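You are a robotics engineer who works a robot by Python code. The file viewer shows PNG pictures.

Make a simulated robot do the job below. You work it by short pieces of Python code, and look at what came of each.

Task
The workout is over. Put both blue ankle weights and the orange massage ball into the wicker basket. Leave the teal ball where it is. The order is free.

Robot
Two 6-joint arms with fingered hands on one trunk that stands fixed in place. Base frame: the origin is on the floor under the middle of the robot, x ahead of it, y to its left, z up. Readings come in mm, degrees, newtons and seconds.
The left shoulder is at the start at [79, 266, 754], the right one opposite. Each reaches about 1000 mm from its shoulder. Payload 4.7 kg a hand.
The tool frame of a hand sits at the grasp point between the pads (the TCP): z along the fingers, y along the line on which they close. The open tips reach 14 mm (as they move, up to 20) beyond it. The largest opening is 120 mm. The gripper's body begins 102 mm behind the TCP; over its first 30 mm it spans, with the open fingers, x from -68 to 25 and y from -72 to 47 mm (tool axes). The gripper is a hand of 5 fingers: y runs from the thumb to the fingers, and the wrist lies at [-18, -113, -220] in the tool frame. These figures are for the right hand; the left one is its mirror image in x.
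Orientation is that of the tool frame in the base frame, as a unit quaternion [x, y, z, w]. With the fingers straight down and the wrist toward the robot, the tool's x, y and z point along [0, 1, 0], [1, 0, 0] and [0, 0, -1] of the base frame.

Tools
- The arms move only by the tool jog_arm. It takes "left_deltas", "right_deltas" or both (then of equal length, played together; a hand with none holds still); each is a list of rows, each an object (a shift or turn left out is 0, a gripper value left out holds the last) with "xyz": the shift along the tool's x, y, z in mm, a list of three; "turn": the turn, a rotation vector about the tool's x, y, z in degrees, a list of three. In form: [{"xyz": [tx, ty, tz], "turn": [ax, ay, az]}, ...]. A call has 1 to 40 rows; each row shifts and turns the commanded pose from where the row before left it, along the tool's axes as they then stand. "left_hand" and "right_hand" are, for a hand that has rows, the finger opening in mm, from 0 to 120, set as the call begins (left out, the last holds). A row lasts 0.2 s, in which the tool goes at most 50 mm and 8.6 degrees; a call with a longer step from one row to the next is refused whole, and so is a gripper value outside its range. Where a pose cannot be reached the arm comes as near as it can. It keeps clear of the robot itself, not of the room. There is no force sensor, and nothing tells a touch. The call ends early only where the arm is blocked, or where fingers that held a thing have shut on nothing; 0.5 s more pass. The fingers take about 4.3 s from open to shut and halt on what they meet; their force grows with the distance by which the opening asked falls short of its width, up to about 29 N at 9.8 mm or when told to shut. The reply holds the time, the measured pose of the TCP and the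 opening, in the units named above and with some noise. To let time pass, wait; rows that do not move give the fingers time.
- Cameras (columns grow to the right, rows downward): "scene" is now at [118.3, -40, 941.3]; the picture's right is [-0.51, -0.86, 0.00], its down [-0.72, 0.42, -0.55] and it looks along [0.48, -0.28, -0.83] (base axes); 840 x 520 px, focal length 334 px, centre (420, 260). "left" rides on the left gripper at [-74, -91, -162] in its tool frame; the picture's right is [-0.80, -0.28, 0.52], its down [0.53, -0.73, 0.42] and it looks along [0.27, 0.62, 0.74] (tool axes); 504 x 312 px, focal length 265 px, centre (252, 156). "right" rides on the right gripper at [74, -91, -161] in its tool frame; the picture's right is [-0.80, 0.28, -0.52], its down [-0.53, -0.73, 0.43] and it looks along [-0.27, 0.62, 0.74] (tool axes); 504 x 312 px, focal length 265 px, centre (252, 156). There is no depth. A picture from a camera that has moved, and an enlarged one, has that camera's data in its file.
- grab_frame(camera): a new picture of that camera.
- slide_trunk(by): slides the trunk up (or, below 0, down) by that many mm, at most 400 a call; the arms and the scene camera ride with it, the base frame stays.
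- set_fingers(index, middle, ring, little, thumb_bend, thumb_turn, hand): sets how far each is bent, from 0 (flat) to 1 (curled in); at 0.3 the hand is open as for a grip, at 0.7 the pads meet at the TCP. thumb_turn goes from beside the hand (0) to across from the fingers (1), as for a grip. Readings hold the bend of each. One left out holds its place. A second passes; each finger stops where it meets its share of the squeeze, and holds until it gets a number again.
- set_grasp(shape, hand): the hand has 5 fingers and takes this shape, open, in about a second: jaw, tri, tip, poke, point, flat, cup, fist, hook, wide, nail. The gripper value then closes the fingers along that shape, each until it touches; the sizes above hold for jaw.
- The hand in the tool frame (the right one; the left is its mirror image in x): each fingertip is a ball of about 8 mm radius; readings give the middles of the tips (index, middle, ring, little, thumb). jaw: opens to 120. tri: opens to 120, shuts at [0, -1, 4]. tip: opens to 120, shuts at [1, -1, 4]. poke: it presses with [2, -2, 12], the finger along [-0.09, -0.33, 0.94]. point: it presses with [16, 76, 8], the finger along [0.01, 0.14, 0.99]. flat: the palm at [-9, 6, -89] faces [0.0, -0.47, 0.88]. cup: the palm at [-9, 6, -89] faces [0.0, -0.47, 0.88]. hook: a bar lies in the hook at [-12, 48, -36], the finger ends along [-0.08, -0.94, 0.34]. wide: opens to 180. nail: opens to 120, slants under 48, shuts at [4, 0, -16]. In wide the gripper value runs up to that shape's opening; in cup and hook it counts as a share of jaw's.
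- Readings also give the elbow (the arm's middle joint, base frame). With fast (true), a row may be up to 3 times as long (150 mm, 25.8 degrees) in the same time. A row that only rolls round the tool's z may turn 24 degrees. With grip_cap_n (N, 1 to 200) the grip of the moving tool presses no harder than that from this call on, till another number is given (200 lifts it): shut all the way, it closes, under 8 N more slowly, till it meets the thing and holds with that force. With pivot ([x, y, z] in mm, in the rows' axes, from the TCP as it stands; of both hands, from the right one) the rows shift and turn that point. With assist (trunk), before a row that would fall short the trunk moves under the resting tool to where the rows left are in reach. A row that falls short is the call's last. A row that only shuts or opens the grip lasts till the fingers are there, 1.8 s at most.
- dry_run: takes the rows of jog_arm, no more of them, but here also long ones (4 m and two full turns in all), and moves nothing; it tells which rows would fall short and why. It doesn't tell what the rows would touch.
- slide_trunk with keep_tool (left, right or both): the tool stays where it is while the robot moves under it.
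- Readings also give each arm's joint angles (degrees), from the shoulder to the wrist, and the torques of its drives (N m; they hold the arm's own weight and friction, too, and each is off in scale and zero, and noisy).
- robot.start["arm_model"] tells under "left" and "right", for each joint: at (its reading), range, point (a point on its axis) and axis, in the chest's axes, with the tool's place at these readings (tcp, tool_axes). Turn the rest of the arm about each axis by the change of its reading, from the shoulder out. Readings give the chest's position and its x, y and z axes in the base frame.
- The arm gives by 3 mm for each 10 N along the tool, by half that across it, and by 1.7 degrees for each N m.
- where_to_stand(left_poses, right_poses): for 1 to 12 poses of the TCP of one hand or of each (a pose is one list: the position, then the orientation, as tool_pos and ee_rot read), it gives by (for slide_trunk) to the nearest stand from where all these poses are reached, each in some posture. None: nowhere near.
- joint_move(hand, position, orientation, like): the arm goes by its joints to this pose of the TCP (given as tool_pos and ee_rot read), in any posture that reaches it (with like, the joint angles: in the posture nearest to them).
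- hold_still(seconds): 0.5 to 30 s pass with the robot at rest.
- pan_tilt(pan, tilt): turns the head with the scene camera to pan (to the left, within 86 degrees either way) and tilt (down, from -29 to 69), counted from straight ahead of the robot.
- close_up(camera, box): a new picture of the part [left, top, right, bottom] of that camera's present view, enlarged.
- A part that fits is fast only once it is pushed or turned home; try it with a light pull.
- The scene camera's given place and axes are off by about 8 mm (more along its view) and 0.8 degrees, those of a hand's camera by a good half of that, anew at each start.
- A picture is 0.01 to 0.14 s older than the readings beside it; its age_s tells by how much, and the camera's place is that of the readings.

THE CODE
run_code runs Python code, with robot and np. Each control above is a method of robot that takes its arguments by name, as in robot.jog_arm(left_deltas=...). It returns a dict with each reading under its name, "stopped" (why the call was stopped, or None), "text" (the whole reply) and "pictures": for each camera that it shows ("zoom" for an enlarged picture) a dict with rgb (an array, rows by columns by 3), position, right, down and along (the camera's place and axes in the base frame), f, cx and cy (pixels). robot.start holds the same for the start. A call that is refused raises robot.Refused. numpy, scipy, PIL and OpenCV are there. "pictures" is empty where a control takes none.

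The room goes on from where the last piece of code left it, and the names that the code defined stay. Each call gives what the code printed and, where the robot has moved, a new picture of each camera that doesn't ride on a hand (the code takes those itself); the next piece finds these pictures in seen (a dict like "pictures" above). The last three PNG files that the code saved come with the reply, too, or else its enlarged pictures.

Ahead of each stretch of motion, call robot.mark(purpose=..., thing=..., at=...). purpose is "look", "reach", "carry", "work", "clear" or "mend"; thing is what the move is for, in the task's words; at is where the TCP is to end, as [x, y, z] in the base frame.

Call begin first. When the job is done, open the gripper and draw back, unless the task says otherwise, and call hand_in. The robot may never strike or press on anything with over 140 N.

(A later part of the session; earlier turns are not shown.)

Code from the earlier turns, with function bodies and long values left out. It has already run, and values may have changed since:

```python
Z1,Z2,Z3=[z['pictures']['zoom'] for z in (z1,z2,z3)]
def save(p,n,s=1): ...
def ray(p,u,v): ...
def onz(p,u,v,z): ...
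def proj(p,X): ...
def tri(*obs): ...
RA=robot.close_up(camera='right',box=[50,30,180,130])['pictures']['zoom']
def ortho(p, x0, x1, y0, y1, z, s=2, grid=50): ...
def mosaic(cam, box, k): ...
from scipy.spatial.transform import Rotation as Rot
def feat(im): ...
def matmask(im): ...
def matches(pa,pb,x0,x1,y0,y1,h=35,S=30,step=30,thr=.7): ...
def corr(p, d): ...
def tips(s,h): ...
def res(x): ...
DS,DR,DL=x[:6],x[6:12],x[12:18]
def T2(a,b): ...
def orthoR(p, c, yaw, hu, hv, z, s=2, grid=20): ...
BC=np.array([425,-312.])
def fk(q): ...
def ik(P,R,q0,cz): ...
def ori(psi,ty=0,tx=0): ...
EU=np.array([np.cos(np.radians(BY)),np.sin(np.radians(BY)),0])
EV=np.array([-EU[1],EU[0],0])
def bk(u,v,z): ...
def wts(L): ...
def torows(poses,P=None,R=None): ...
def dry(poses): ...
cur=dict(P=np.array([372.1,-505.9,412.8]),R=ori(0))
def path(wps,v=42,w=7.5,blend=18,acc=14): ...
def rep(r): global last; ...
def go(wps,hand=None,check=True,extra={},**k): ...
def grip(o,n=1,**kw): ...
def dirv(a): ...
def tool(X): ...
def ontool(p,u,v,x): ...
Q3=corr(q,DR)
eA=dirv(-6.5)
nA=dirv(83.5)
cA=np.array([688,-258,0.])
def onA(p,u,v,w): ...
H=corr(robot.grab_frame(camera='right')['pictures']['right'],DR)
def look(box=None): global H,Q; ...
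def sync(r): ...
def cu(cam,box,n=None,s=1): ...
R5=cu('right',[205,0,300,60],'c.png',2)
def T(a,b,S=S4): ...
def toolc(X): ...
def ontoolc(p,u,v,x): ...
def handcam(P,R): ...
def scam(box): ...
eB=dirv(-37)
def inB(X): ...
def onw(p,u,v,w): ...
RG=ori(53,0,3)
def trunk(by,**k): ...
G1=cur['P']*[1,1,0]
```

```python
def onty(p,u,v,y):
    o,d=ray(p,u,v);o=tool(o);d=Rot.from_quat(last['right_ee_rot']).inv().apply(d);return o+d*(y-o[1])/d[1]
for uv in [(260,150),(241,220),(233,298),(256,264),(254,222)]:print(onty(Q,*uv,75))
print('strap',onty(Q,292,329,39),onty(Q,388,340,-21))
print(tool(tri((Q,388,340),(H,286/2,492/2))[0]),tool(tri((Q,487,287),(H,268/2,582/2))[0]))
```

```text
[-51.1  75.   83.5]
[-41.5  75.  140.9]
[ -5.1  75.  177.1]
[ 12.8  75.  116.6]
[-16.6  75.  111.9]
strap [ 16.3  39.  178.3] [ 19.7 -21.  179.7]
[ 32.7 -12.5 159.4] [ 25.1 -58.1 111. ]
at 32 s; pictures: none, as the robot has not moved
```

```python
robot.mark(purpose='carry',thing='blue ankle weight',at=[float(a) for a in bk(78,-5,85)])
trunk(130)
RL=ori(-42,0,2)
print(dry([(bk(20,-5,355),RL),(bk(20,-5,200),RL),(bk(68,-5,140),RL),(bk(78,-5,70),RL)]))
r=go([(bk(20,-5,355),RL)],v=28,w=6,acc=5)
look([380,170,620,350])
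```

```text
t 34.7 stopped None pos [416.2, -681.9, 354.8] err [ 0.6  0.1 -0.2] rot err [ 0.3  0.4 -0.3] open 151.8
  tips [[7.7, 84.9, -9.8], [-12.6, 83.8, -6.2], [-32.8, 85.1, -11.0], [-50.9, 78.2, -30.3], [0.0, -66.6, 0.2]] bend [0.23, 0.23, 0.21, 0.17, 0.01, 1.0]
  q [-6.5, 67.8, 0.0, 76.5, 103.5, -68.5, -77.4] tq [12.73, 31.76, 1.07, 4.46, 2.37, 0.19, 0.02] chest [3.4, -2.5, 819.7]
  left [592.3, 264.8, 472.5] [270.5, 345.5, 449.5]
every row is in reach
right fingertips at the last pose, as now bent (base frame): [[438.0, -418.0, 76.0], [423.0, -433.0, 73.0], [411.0, -448.0, 78.0], [394.0, -457.0, 97.0], [319.0, -322.0, 72.0]]
t 39.5 stopped None pos [409.3, -322.8, 356.0] err [1.4 0.7 1. ] rot err [ 0.3  0.3 -0.2] open 151.7
  tips [[8.4, 86.1, -8.4], [-12.6, 83.8, -6.2], [-32.2, 84.7, -11.0], [-50.9, 78.2, -30.3], [0.1, -65.9, 0.4]] bend [0.22, 0.23, 0.21, 0.17, 0.01, 1.0]
  q [-7.3, -2.8, 0.0, 137.7, -24.0, -100.7, 28.0] tq [10.91, -0.14, 1.24, 12.79, -1.08, 2.12, 0.04] chest [2.9, -0.2, 819.4]
at 40 s; pictures: scene, h.png, q.png
```

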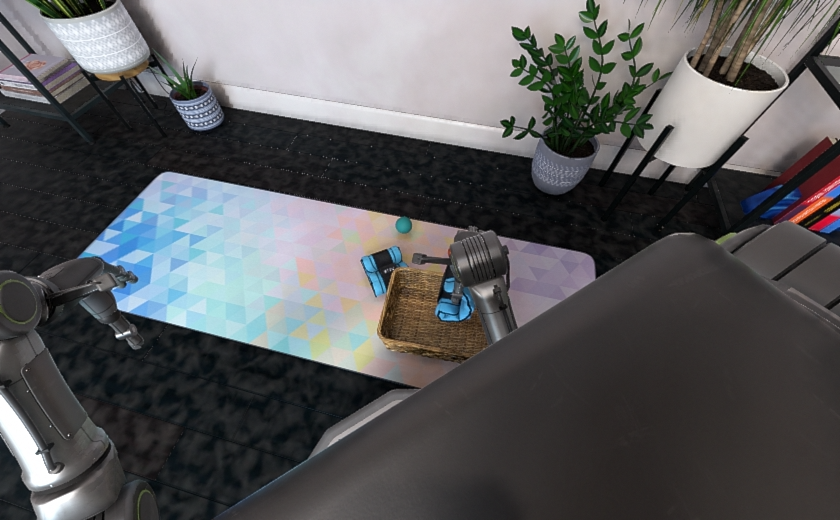

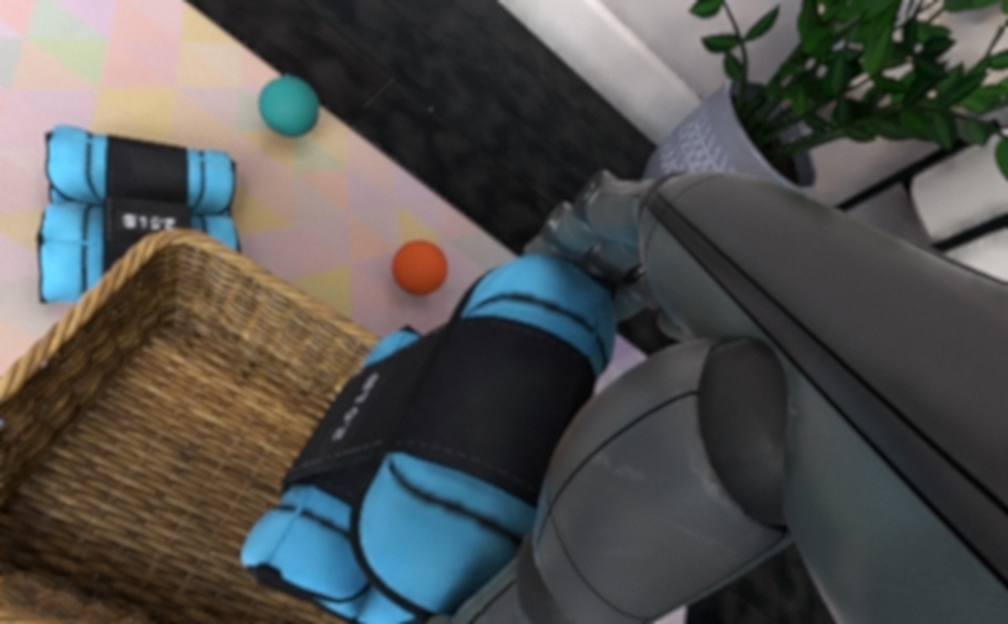

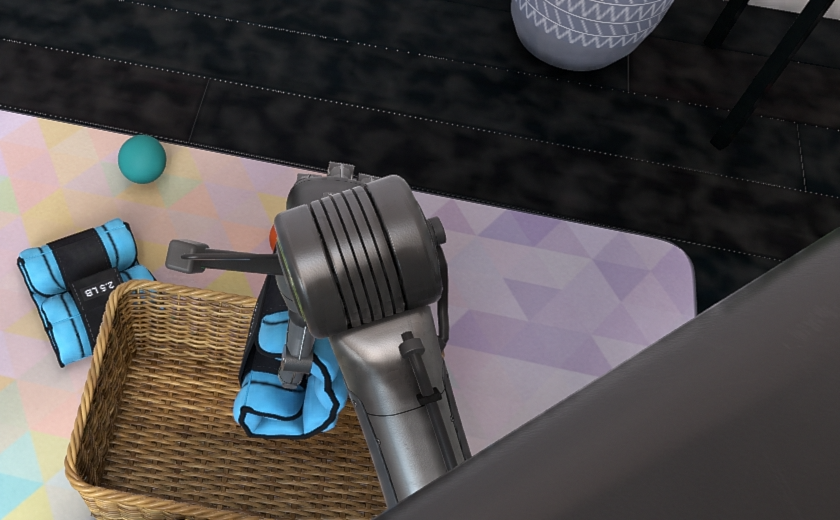

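```python
HA=cu('right',[5,45,145,160],'a.png',2)
Q6=cu('scene',[420,285,490,330],'b.png',1)
for uv in [(240,407),(247,435),(287,436),(322,425),(334,398),(270,415),(297,415)]:print(uv,onty(Q,*uv,-58))
print(tool(tri((Q,240,407),(H,264/2,581/2))[0]))
```

```text
(240, 407) [ 33.7 -58.   89. ]
(247, 435) [ 24.1 -58.  139.4]
(287, 436) [-10.2 -58.  127.1]
(322, 425) [-36.5 -58.   94.7]
(334, 398) [-39.4 -58.   44.8]
(270, 415) [  7.7 -58.   93.7]
(297, 415) [-14.2 -58.   84.9]
[ 33.2 -60.3  84.1]
at 40 s; pictures: a.png, b.png
```

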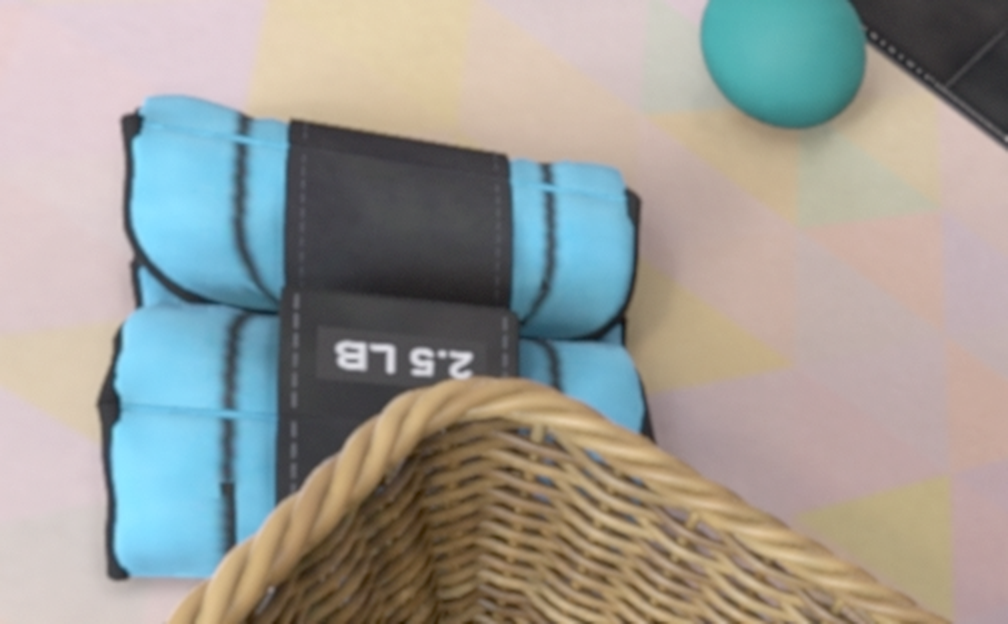

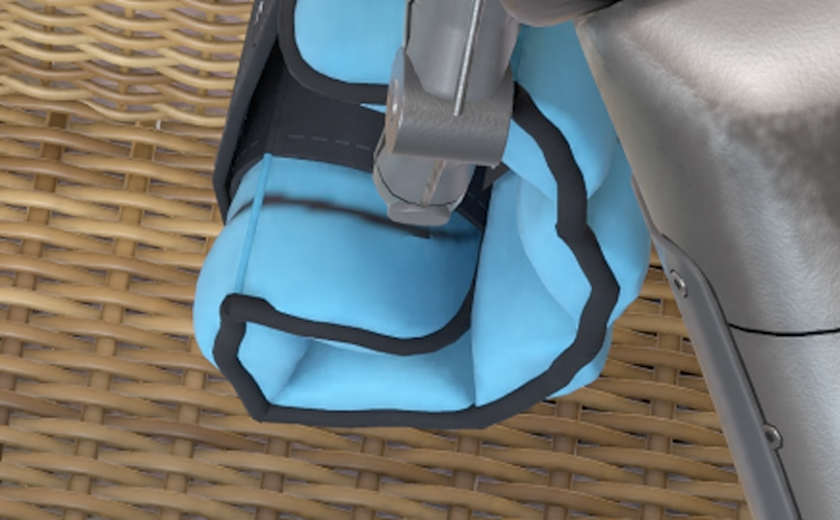

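```python
r=go([(bk(42,-7,260),RL),(bk(44,-7,165),RL),(bk(70,-6,125),RL),(bk(79,-6,92),RL)],v=22,acc=5,blend=12)
look([400,255,540,365])
```

```text
t 43.3 stopped None pos [370.5, -365.2, 99.2] err [2.8 1.5 7.2] rot err [ 0.1  0.6 -0.3] open 152.6
  tips [[7.0, 85.0, -8.9], [-12.7, 83.8, -6.5], [-33.2, 84.1, -10.5], [-50.9, 78.2, -30.3], [0.4, -66.7, 0.2]] bend [0.23, 0.23, 0.21, 0.17, 0.0, 1.0]
  q [-18.6, 2.4, 0.0, 99.1, -21.0, -54.3, 46.3] tq [-1.03, 2.84, 0.92, 4.71, -0.94, -0.11, -0.21] chest [0.7, 1.3, 820.8]
at 43 s; pictures: scene, h.png, q.png
```

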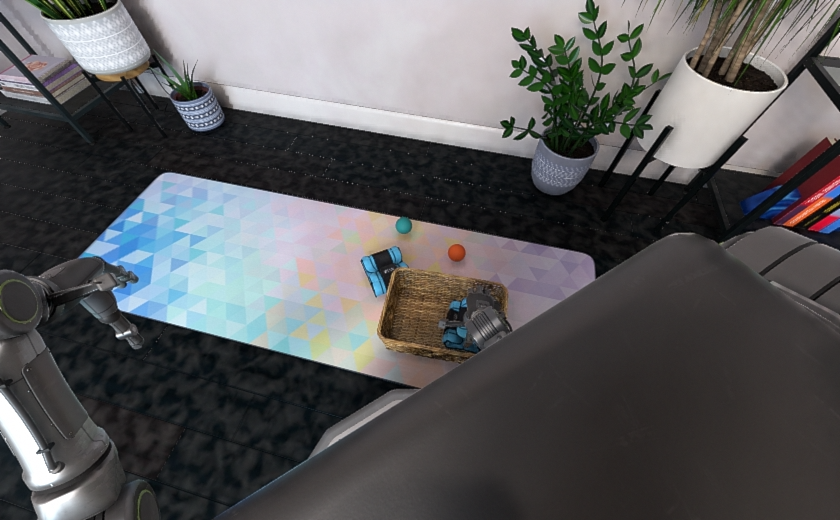

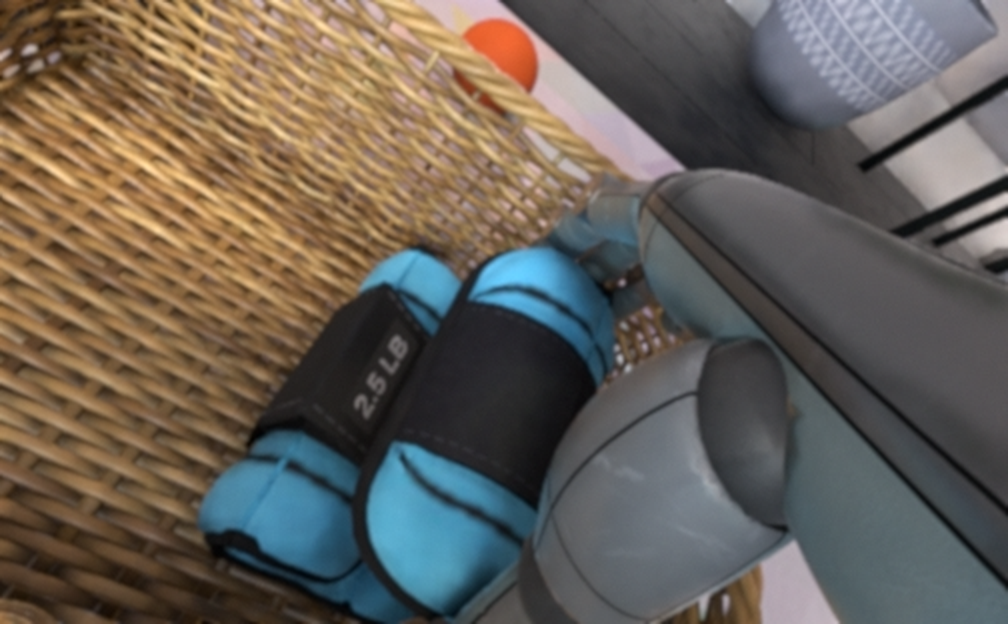

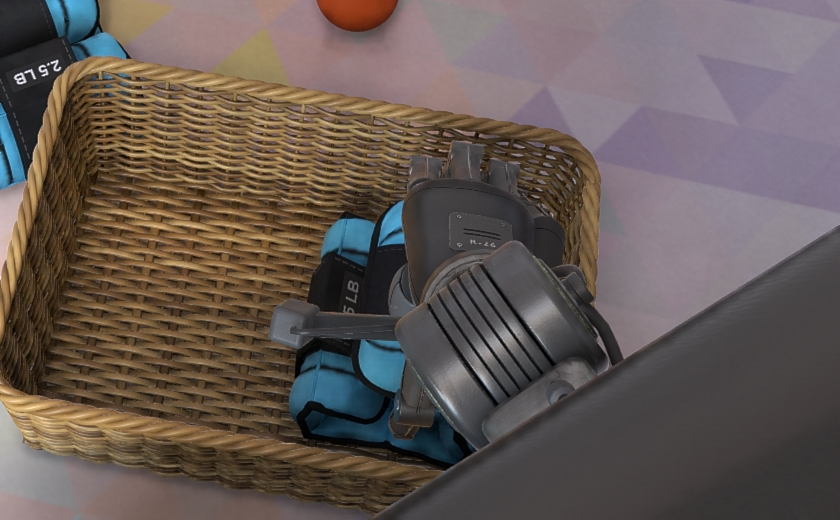

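```python
def inA(X): return np.array([(X-cA)@eA,(X-cA)@nA,X[2]])
Z2c=corr(Z2,DS);RAc=corr(RA,DR)
for n,obs in [('far corner R',[(HA,634/2,198/2),(R5,750/2,440/2),(Q3,852/2,280/2),(Z2c,468,101),(RAc,752/2,348/2)]),('far corner L',[(HA,131/2,120/2),(Z2c,217,185),(RAc,441/2,94/2)]),
  ('seam strap R',[(HA,511/2,180/2),(RAc,668/2,279/2)]),('root R',[(R5,482/2,320/2),(RAc,575/2,366/2)]),('flap R',[(HA,517/2,313/2),(R5,501/2,187/2),(Z2c,446,198)]),('near L',[(HA,117/2,573/2),(Z2c,316,433)])]:
    X,e=tri(*obs);print(n,X,inA(X),e)
print('near L',inA(onz(HA,117/2,573/2,12)),inA(onz(Z2c,316,433,12)))
for uv in [(750,440),(620,445),(495,432),(717,600),(765,520),(555,563),(365,538),(385,368)]:print(uv,onA(R5,uv[0]/2,uv[1]/2,-67))
GA=cA+47*eA-9*nA;RGA=ori(83.5,0,3)
for cz in (820,700,620,580,550,525):
    q=[38,17,0,50,54,-85,-85];o=[]
    for z in (220,120,38):
        q,e,el=ik(GA+[0,0,z],RGA,q,cz);o.append((z,q.round(),round(e)))
    print(cz,o)
print(wts([(GA+[0,0,38],RGA)]),last['trunk travel left (down, up)'])
```

```text
far corner R [ 742.4 -332.    52.9] [ 62.4 -67.4  52.9] [2.4, 1.8, 2.2, 0.9, 1.8]
far corner L [ 753.6 -196.2   58.9] [58.2 68.8 58.9] [1.0, 1.4, 0.6]
seam strap R [ 744.4 -292.7   53.9] [ 60.  -28.1  53.9] [0.5, 0.5]
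root R [ 702.  -287.5   36.3] [ 17.3 -27.8  36.3] [2.3, 2.3]
flap R [ 683.9 -287.6   68.6] [ -0.7 -29.9  68.6] [2.8, 2.0, 1.5]
near L [ 619.7 -180.6   28.9] [-76.6  69.2  28.9] [0.0, 0.0]
near L [-69.1  71.4  12. ] [-67.1  67.6  12. ]
(750, 440) [65.1 52.9]
(620, 445) [33.4 45.2]
(495, 432) [ 1.2 42.6]
(717, 600) [92.8  7.6]
(765, 520) [87.1 32.7]
(555, 563) [40.2 11.2]
(365, 538) [-11.4  10.2]
(385, 368) [-33.1  52.5]
820 [(220, array([  54.,   16.,    0.,   10.,   55.,  -69., -106.]), 6), (120, array([  48.,   13.,    0.,   10.,   56.,  -55., -111.]), 44), (38, array([  43.,   11.,    0.,   10.,   58.,  -44., -116.]), 83)]
700 [(220, array([ 45.,  19.,   0.,  49.,  53., -91., -82.]), 0), (120, array([  53.,   17.,    0.,   16.,   54.,  -73., -101.]), 0), (38, array([  50.,   15.,    0.,   10.,   56.,  -60., -109.]), 28)]
620 [(220, array([ 47.,  22.,   0.,  60.,  55., -99., -73.]), 0), (120, array([ 45.,  19.,   0.,  46.,  52., -88., -84.]), 0), (38, array([  54.,   17.,    0.,   13.,   54.,  -72., -103.]), 0)]
580 [(220, array([  48.,   23.,    0.,   63.,   57., -102.,  -69.]), 0), (120, array([ 45.,  20.,   0.,  52.,  53., -93., -80.]), 0), (38, array([ 47.,  18.,   0.,  35.,  52., -82., -91.]), 0)]
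550 [(220, array([  50.,   24.,    0.,   65.,   58., -104.,  -67.]), 0), (120, array([ 46.,  21.,   0.,  56.,  54., -96., -76.]), 0), (38, array([ 46.,  19.,   0.,  43.,  52., -87., -86.]), 0)]
525 [(220, array([  51.,   25.,    0.,   66.,   60., -106.,  -65.]), 0), (120, array([ 46.,  22.,   0.,  59.,  55., -98., -74.]), 0), (38, array([ 45.,  19.,   0.,  48.,  53., -90., -83.]), 0)]
by: None [-297.0, 643.0]
at 43 s; pictures: scene
```

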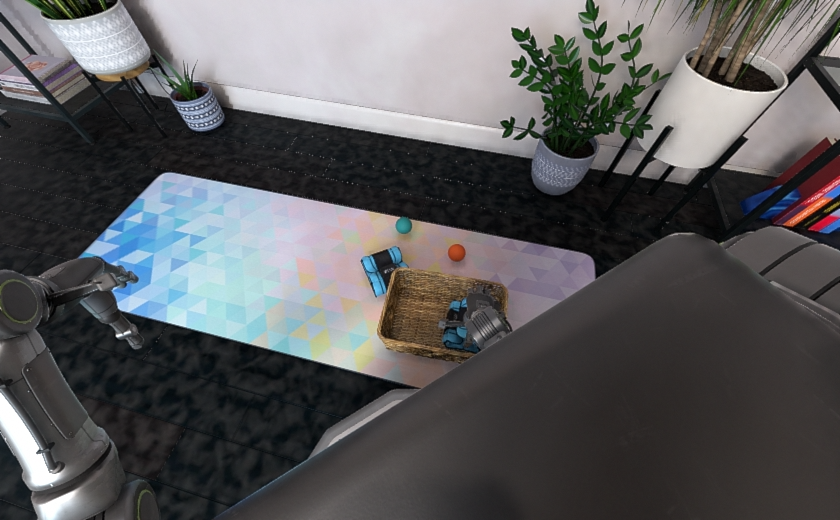

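```python
GA=cA+44*eA-8.5*nA
robot.mark(purpose='clear',thing='blue ankle weight',at=[float(a) for a in bk(72,-3,190)])
r=grip(160,n=4)
if r['right_fingertips'][4][1]<-76:
    r=go([(bk(72,-3,190),RL)],v=28,acc=10)
look([400,255,540,365])
```

```text
t 45.3 stopped None pos [368.9, -367.8, 93.4] err [ 1.2 -1.1  1.4] rot err [-0.1  0.1 -0.1] open 156.5
  tips [[7.3, 86.6, -11.0], [-13.6, 85.3, -8.6], [-33.3, 87.0, -13.4], [-50.1, 79.6, -32.8], [0.1, -70.8, -3.1]] bend [0.21, 0.22, 0.2, 0.15, 0.05, 1.0]
  q [-18.6, 2.1, 0.0, 97.8, -22.5, -53.3, 47.1] tq [1.68, 1.6, 0.63, 8.4, -0.37, 0.45, -0.15] chest [2.2, -0.1, 820.9]
at 45 s; pictures: scene, h.png, q.png
```

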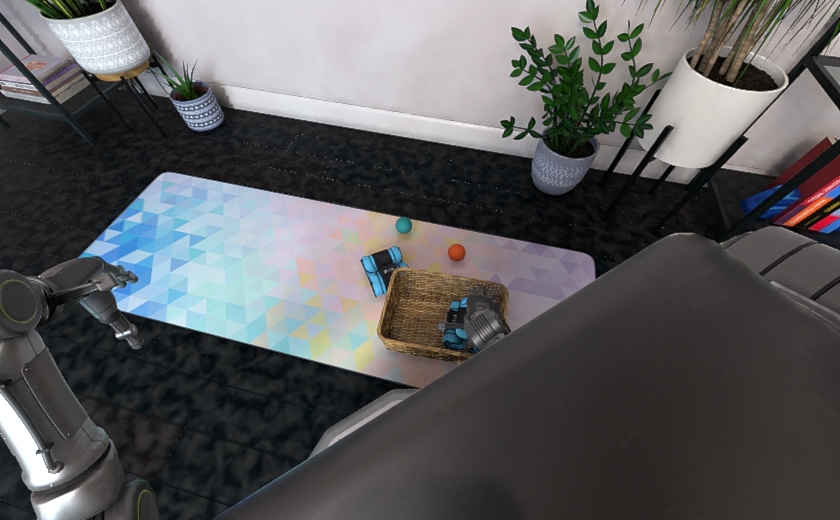

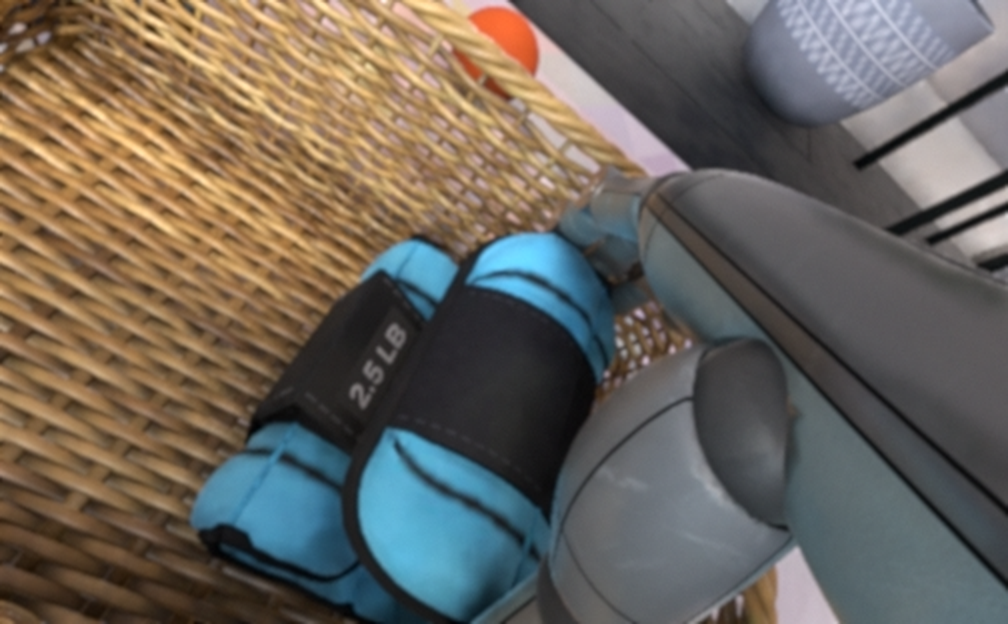

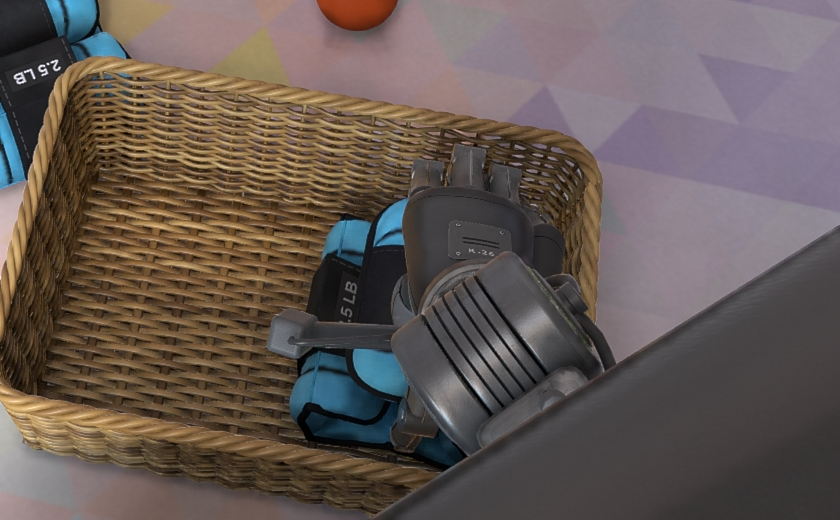

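```python
r=go([(bk(72,-5,185),RL)],hand=170,v=26,acc=5)
if r and not r['stopped']:
    Hc=corr(robot.grab_frame(camera='right')['pictures']['right'],DR);save(Hc,'a.png',2)
    px=np.asarray(Hc['rgb'])[130:145,255:285].reshape(-1,3).mean(0);print(px)
    if px[2]<px[0]+30:
        robot.mark(purpose='reach',thing='second blue ankle weight',at=[float(GA[0]),float(GA[1]),38])
        r=go([(GA+[0,0,350],RGA)],hand=180,v=42,w=8,acc=14)
look([340,240,560,380])
```

```text
t 48.2 stopped None pos [373.0, -362.2, 184.9] err [-0.1 -0.  -0.1] rot err [-0.1 -0.1 -0.1] open 171.2
  tips [[7.1, 93.2, -13.7], [-13.6, 92.8, -13.5], [-33.4, 94.3, -18.3], [-53.2, 87.9, -41.2], [-0.3, -94.4, -15.0]] bend [0.17, 0.18, 0.16, 0.03, 0.0, 1.0]
  q [-19.6, 1.7, 0.0, 114.8, -19.4, -68.2, 40.2] tq [1.61, 1.35, 0.95, 10.32, -0.9, 0.96, -0.08] chest [2.2, -0.1, 820.9]
[157.8 134.  122.4]
t 52.5 stopped None pos [731.7, -269.8, 350.2] err [0.9 1.6 0.2] rot err [-0.3 -0.3 -0.2] open 180.3
  tips [[6.4, 98.0, -18.5], [-12.9, 97.9, -18.9], [-33.1, 99.2, -22.3], [-55.1, 94.1, -46.7], [0.7, -100.1, -18.9]] bend [0.14, 0.15, 0.12, 0.0, 0.0, 1.0]
  q [44.4, 19.9, 0.0, 53.5, 53.3, -92.4, -79.9] tq [29.58, 10.81, 1.06, 8.68, 1.37, 0.19, -0.08] chest [3.9, 0.0, 819.9]
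at 52 s; pictures: scene, a.png, h.png, q.png
```

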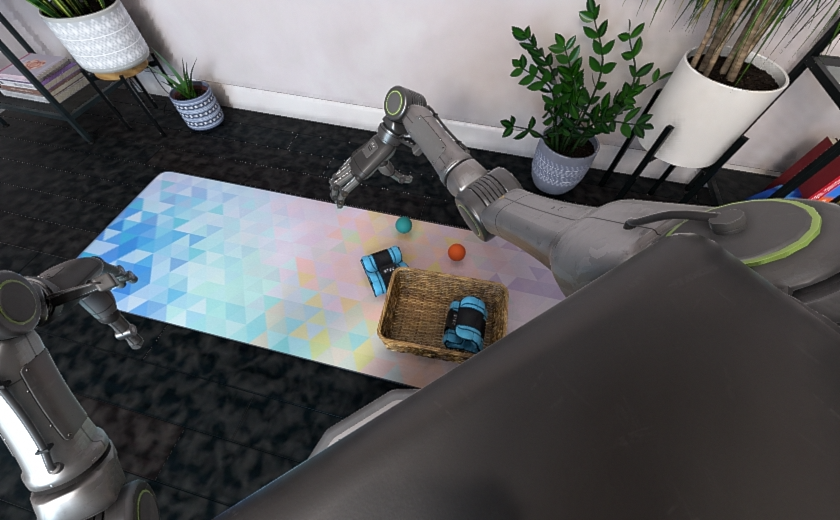

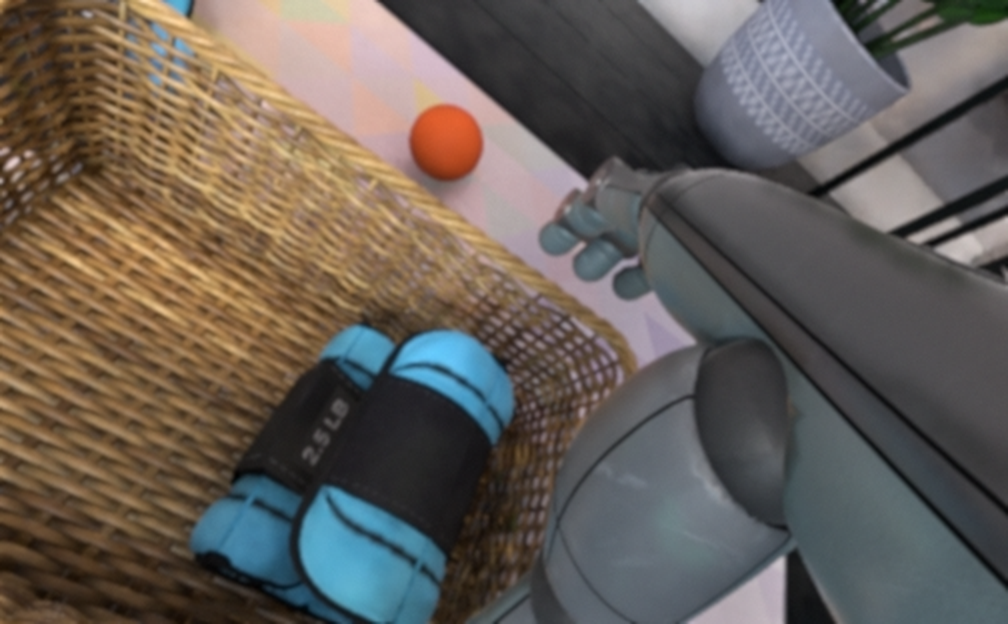

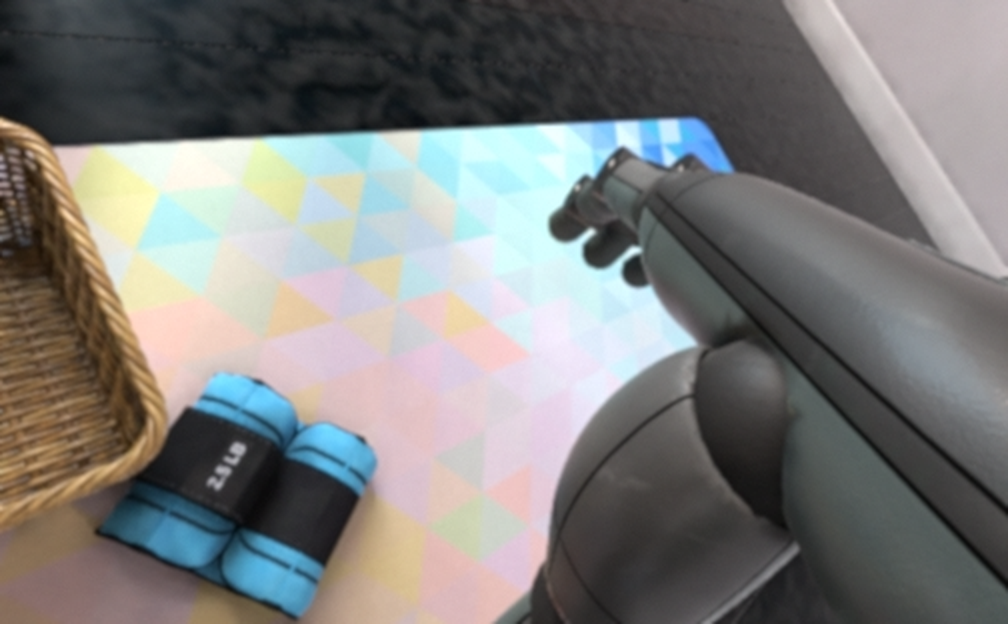

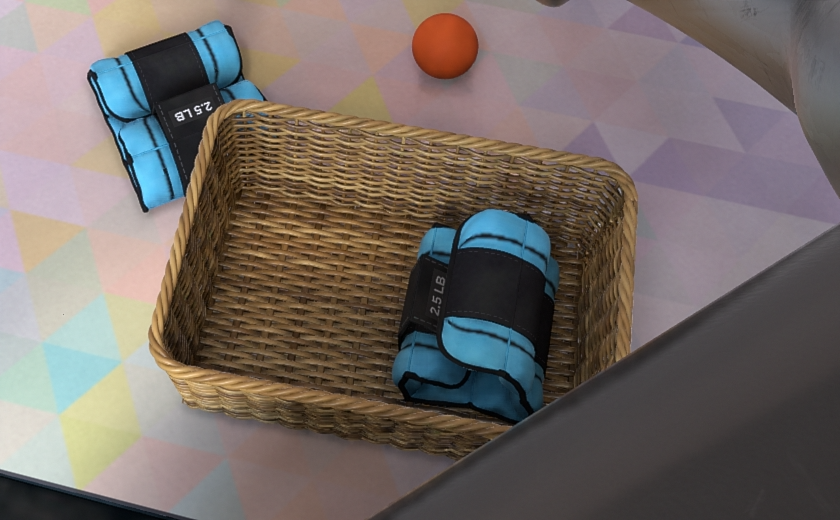

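```python
def inK(X): return np.array([(X[:2]-BC)@EU[:2],(X[:2]-BC)@EV[:2],X[2]])
QB=Q
for n,a,b in [('near seam',(408,373),(208,556)),('root near',(443,318),(305,487)),('root far',(453,247),(386,372)),('strap bend',(408,325),(236,470))]:
    X,e=tri((QB,*a),(Hc,b[0]/2,b[1]/2));print(n,inK(X),e)
print('bulge',inK(onz(QB,392,375,50)),'tip',inK(onz(QB,408,399,22)))
print('rim',inK(onz(QB,232,104,138)),inK(onz(QB,630,180,138)),inK(onz(corr(Z1,DS),246,196,138)),inK(onz(corr(Z1,DS),558,244,138)))
print('ball',tri((QB,445.5,46),(Hc,446/2,142/2)))
trunk(-250)
look([320,130,480,240])
```

```text
near seam [ 18.9 -66.3  82.9] [2.4, 2.4]
root near [ 36.4 -32.8 117.9] [4.6, 4.6]
root far [ 40.5  31.2 111.8] [2.1, 2.1]
strap bend [ 10.8 -38.8 111. ] [4.2, 4.2]
bulge [  9.6 -57.9  50. ] tip [ 25.9 -65.2  22. ]
rim [-158.1  114.5  138. ] [171.8 107.2 138. ] [-162.8  110.2  138. ] [167.3 115.  138. ]
ball (array([ 630.5, -507.9,   30.8]), [2.0, 2.0])
t 56.2 stopped None pos [732.3, -269.1, 99.5] err [ 1.5  2.3 -0.5] rot err [-0.3 -0.3 -0.2] open 180.3
  tips [[6.4, 98.0, -18.5], [-12.9, 97.9, -18.9], [-33.1, 99.2, -22.3], [-55.1, 94.1, -46.7], [0.7, -100.1, -18.9]] bend [0.14, 0.15, 0.12, 0.0, 0.0, 1.0]
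  q [44.5, 19.9, 0.0, 53.3, 53.2, -92.3, -79.9] tq [29.09, 9.3, 1.12, 8.99, 1.23, 0.19, -0.05] chest [2.3, -0.6, 569.9]
  left [593.0, 263.6, 222.2] [275.3, 344.4, 197.5]
at 56 s; pictures: scene, h.png, q.png
```

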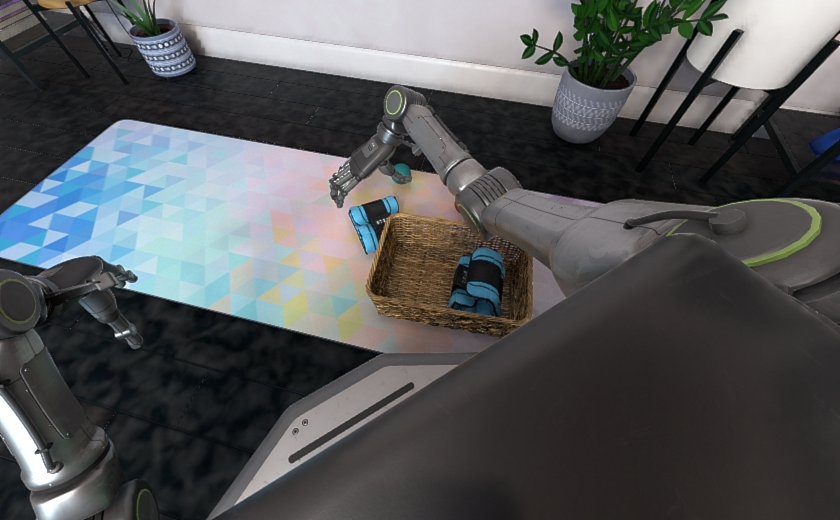

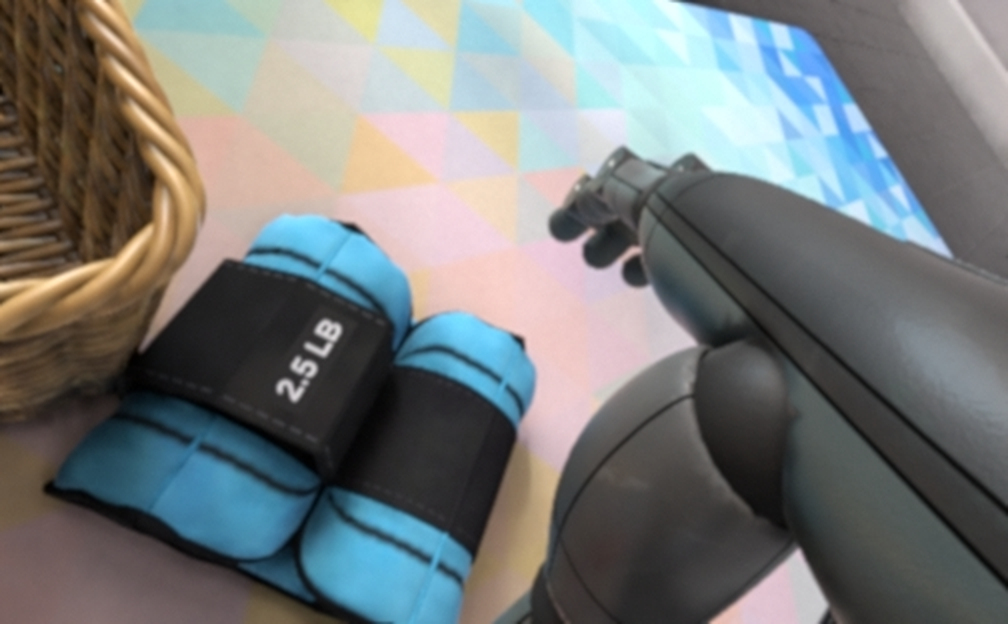

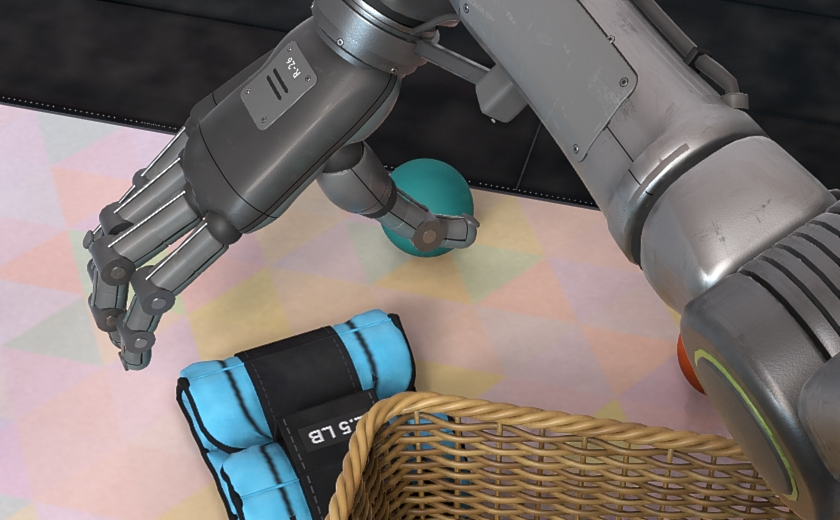

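```python
for (a,b,z) in [((516,322),(520,338),55),((322,468),(326,487),30),((446,514),(447,530),54),((512,413),(517,428),45)]:
    A_=tool(onz(H,a[0]/2,a[1]/2,z));B_=tool(onz(H,b[0]/2,b[1]/2,z));print(A_,B_,B_-A_)
for n,a,b in [('far L',(182,383),(520,338)),('flap L',(281,414),(394,323))]:
    X,e=tri((Q,*a),(H,b[0]/2,b[1]/2));print(n,X,tool(X),e)
```

```text
[-12.7  81.4  40.7] [-17.9  74.3  41.1] [-5.2 -7.1  0.4]
[ 35.4 -18.5  70.3] [ 30.2 -24.4  70.6] [-5.2 -5.9  0.3]
[-14.4 -19.5  46.6] [-17.3 -24.8  46.8] [-2.9 -5.3  0.3]
[-32.   41.   52.7] [-37.3  35.4  53. ] [-5.2 -5.6  0.3]
far L [ 758.8 -198.3   53. ] [-18.3  75.5  43. ] [0.4, 0.4]
flap L [ 691.9 -233.2   71. ] [44.2 32.6 26.7] [0.2, 0.2]
at 56 s; pictures: none, as the robot has not moved
```

```python
GA2=cur['P']*[1,1,0]-5.5*nA
r=go([(GA2+[0,0,38.5],RGA)],v=24,acc=10)
if r and not r['stopped']:
    grip(0,n=14)
look([320,150,480,260])
```

```text
t 57.6 stopped None pos [731.3, -275.0, 38.3] err [ 1.2  1.9 -0.2] rot err [-0.4 -0.2 -0.1] open 180.3
  tips [[6.4, 98.0, -18.5], [-12.9, 97.9, -18.9], [-33.1, 99.2, -22.3], [-55.1, 94.1, -46.7], [0.7, -100.1, -18.9]] bend [0.14, 0.15, 0.12, 0.0, 0.0, 1.0]
  q [45.5, 18.7, 0.0, 40.8, 52.6, -84.7, -88.6] tq [29.37, 9.49, 1.17, 9.24, 1.26, -0.07, -0.01] chest [2.4, -0.6, 569.9]
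t 63.5 stopped None pos [731.5, -273.1, 38.3] err [ 1.4  3.8 -0.2] rot err [-0.6 -0.3 -0.2] open 151.3
  tips [[6.5, 84.7, -9.9], [-12.9, 81.6, -5.6], [-33.0, 84.9, -10.6], [-51.4, 77.6, -30.5], [0.0, -67.0, -0.1]] bend [0.23, 0.24, 0.21, 0.17, 0.03, 1.0]
  q [45.4, 18.6, 0.0, 40.9, 52.9, -84.6, -88.7] tq [28.07, 13.81, 0.94, 8.45, 0.2, -0.09, -0.05] chest [2.3, -0.6, 569.9]
at 64 s; pictures: scene, h.png, q.png
```

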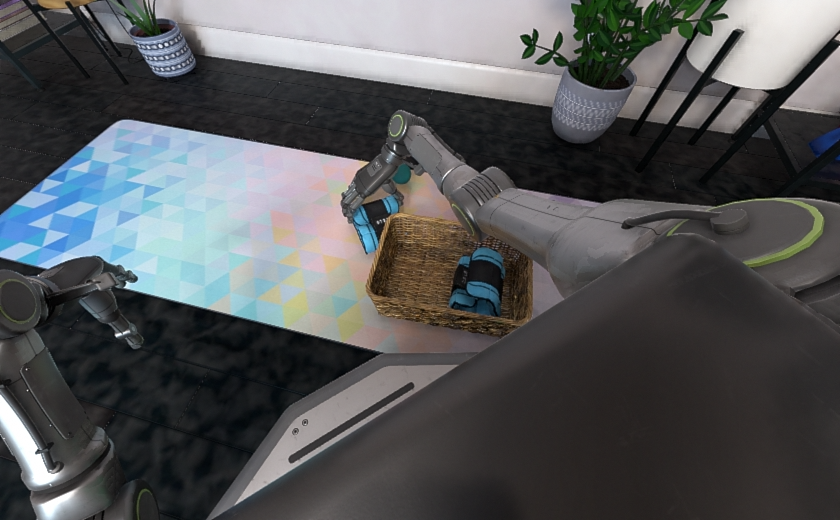

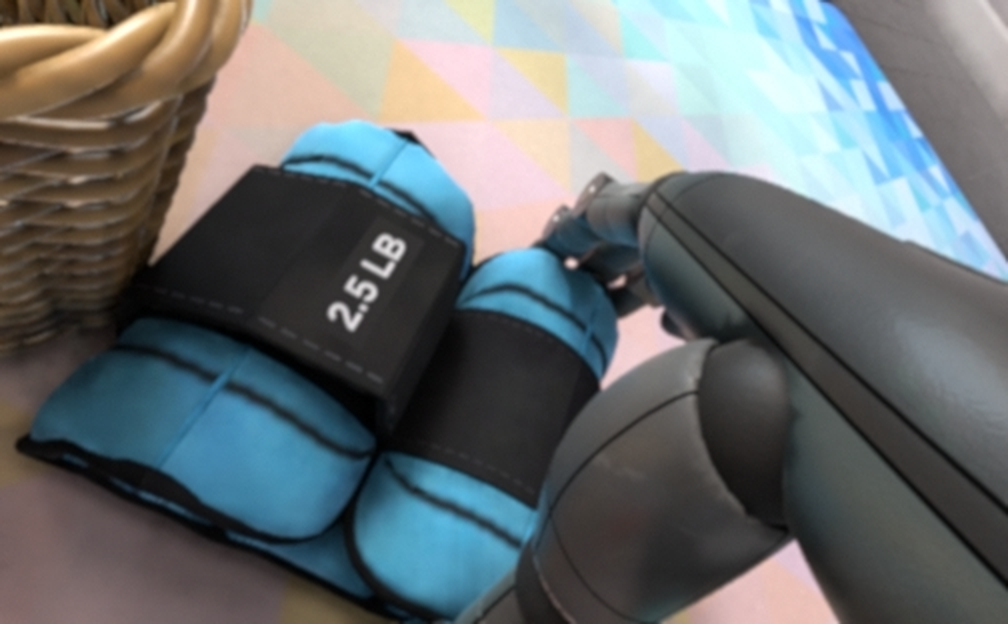

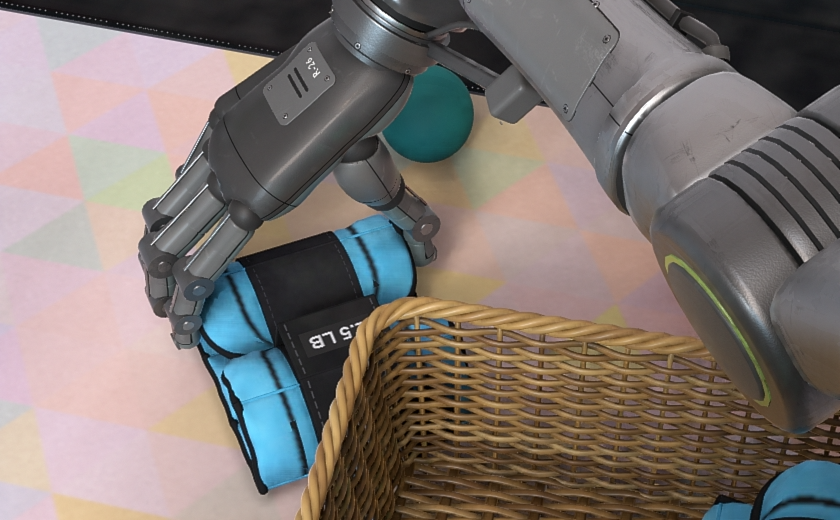

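```python
robot.mark(purpose='carry',thing='second blue ankle weight',at=[float(a) for a in bk(-58,20,95)])
r=go([(GA2-20*eA+[0,0,165],RGA)],v=15,acc=5)
look([320,120,500,250])
```

```text
t 66.7 stopped None pos [710.5, -273.7, 162.7] err [ 0.2  0.9 -2.3] rot err [ 0.1 -0.1 -0.1] open 150.1
  tips [[7.7, 83.8, -8.0], [-11.9, 80.6, -4.8], [-31.9, 84.0, -10.2], [-51.4, 77.6, -30.5], [-0.7, -68.2, 0.6]] bend [0.24, 0.25, 0.22, 0.17, 0.02, 1.0]
  q [42.8, 22.4, 0.0, 67.4, 56.3, -100.4, -70.2] tq [34.98, 11.94, 0.77, 11.59, 2.42, 0.67, 0.03] chest [2.6, 0.1, 569.8]
at 67 s; pictures: scene, h.png, q.png
```

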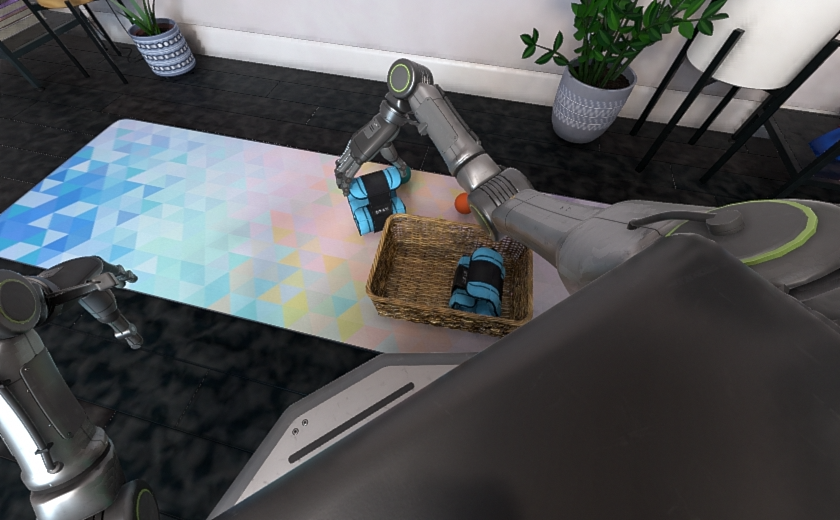

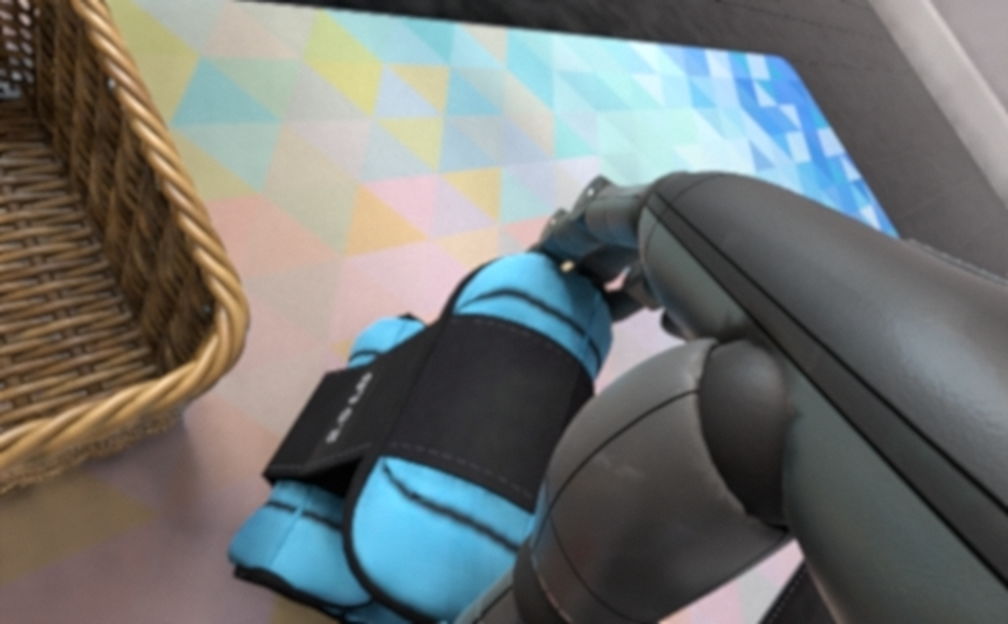

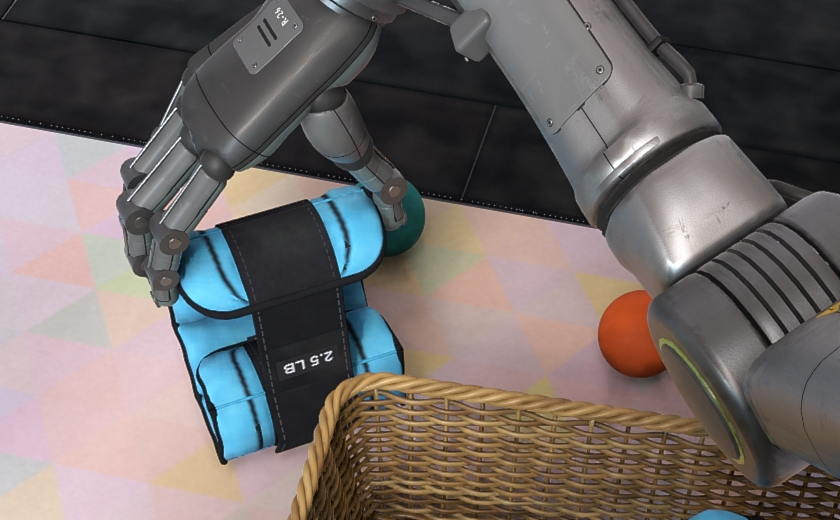

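```python
robot.mark(purpose='carry',thing='second blue ankle weight',at=[float(a) for a in bk(-56,40,100)])
trunk(175)
RW=ori(48,0,3)
print(dry([(bk(-56,10,340),RW),(bk(-56,10,165),RW),(bk(-56,42,80),RW)]))
r=go([(bk(-56,10,340),RW)],v=28,w=6,acc=5)
look([350,170,540,360])
```

```text
t 69.6 stopped None pos [709.1, -273.7, 335.9] err [-1.2  0.9 -4.1] rot err [-0.  -0.1  0.2] open 149.8
  tips [[7.7, 83.8, -8.0], [-11.9, 80.6, -4.8], [-32.4, 83.4, -8.2], [-51.4, 77.6, -30.5], [-0.1, -68.3, 0.1]] bend [0.24, 0.25, 0.22, 0.17, 0.02, 1.0]
  q [42.7, 22.4, 0.0, 67.6, 56.4, -100.4, -70.1] tq [35.75, 12.35, 1.33, 11.81, 2.35, 0.46, 0.06] chest [5.3, -0.9, 744.6]
  left [594.1, 265.5, 396.6] [270.0, 345.1, 374.7]
every row is in reach
right fingertips at the last pose, as now bent (base frame): [[545.0, -230.0, 83.0], [557.0, -245.0, 80.0], [575.0, -257.0, 84.0], [585.0, -272.0, 105.0], [449.0, -348.0, 82.0]]
t 73.1 stopped None pos [470.9, -275.4, 338.4] err [ 1.   1.7 -1.6] rot err [ 0.2  0.4 -0.3] open 150.2
  tips [[7.7, 83.8, -8.0], [-11.9, 80.6, -4.8], [-31.7, 84.0, -8.5], [-51.4, 77.6, -30.5], [-0.1, -68.3, 0.1]] bend [0.24, 0.25, 0.22, 0.17, 0.02, 1.0]
  q [8.4, 26.3, 0.0, 128.2, 49.4, -99.4, -18.2] tq [18.48, 9.54, 1.62, 10.49, 0.95, 2.1, 0.07] chest [2.4, -0.1, 744.3]
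at 73 s; pictures: scene, h.png, q.png
```

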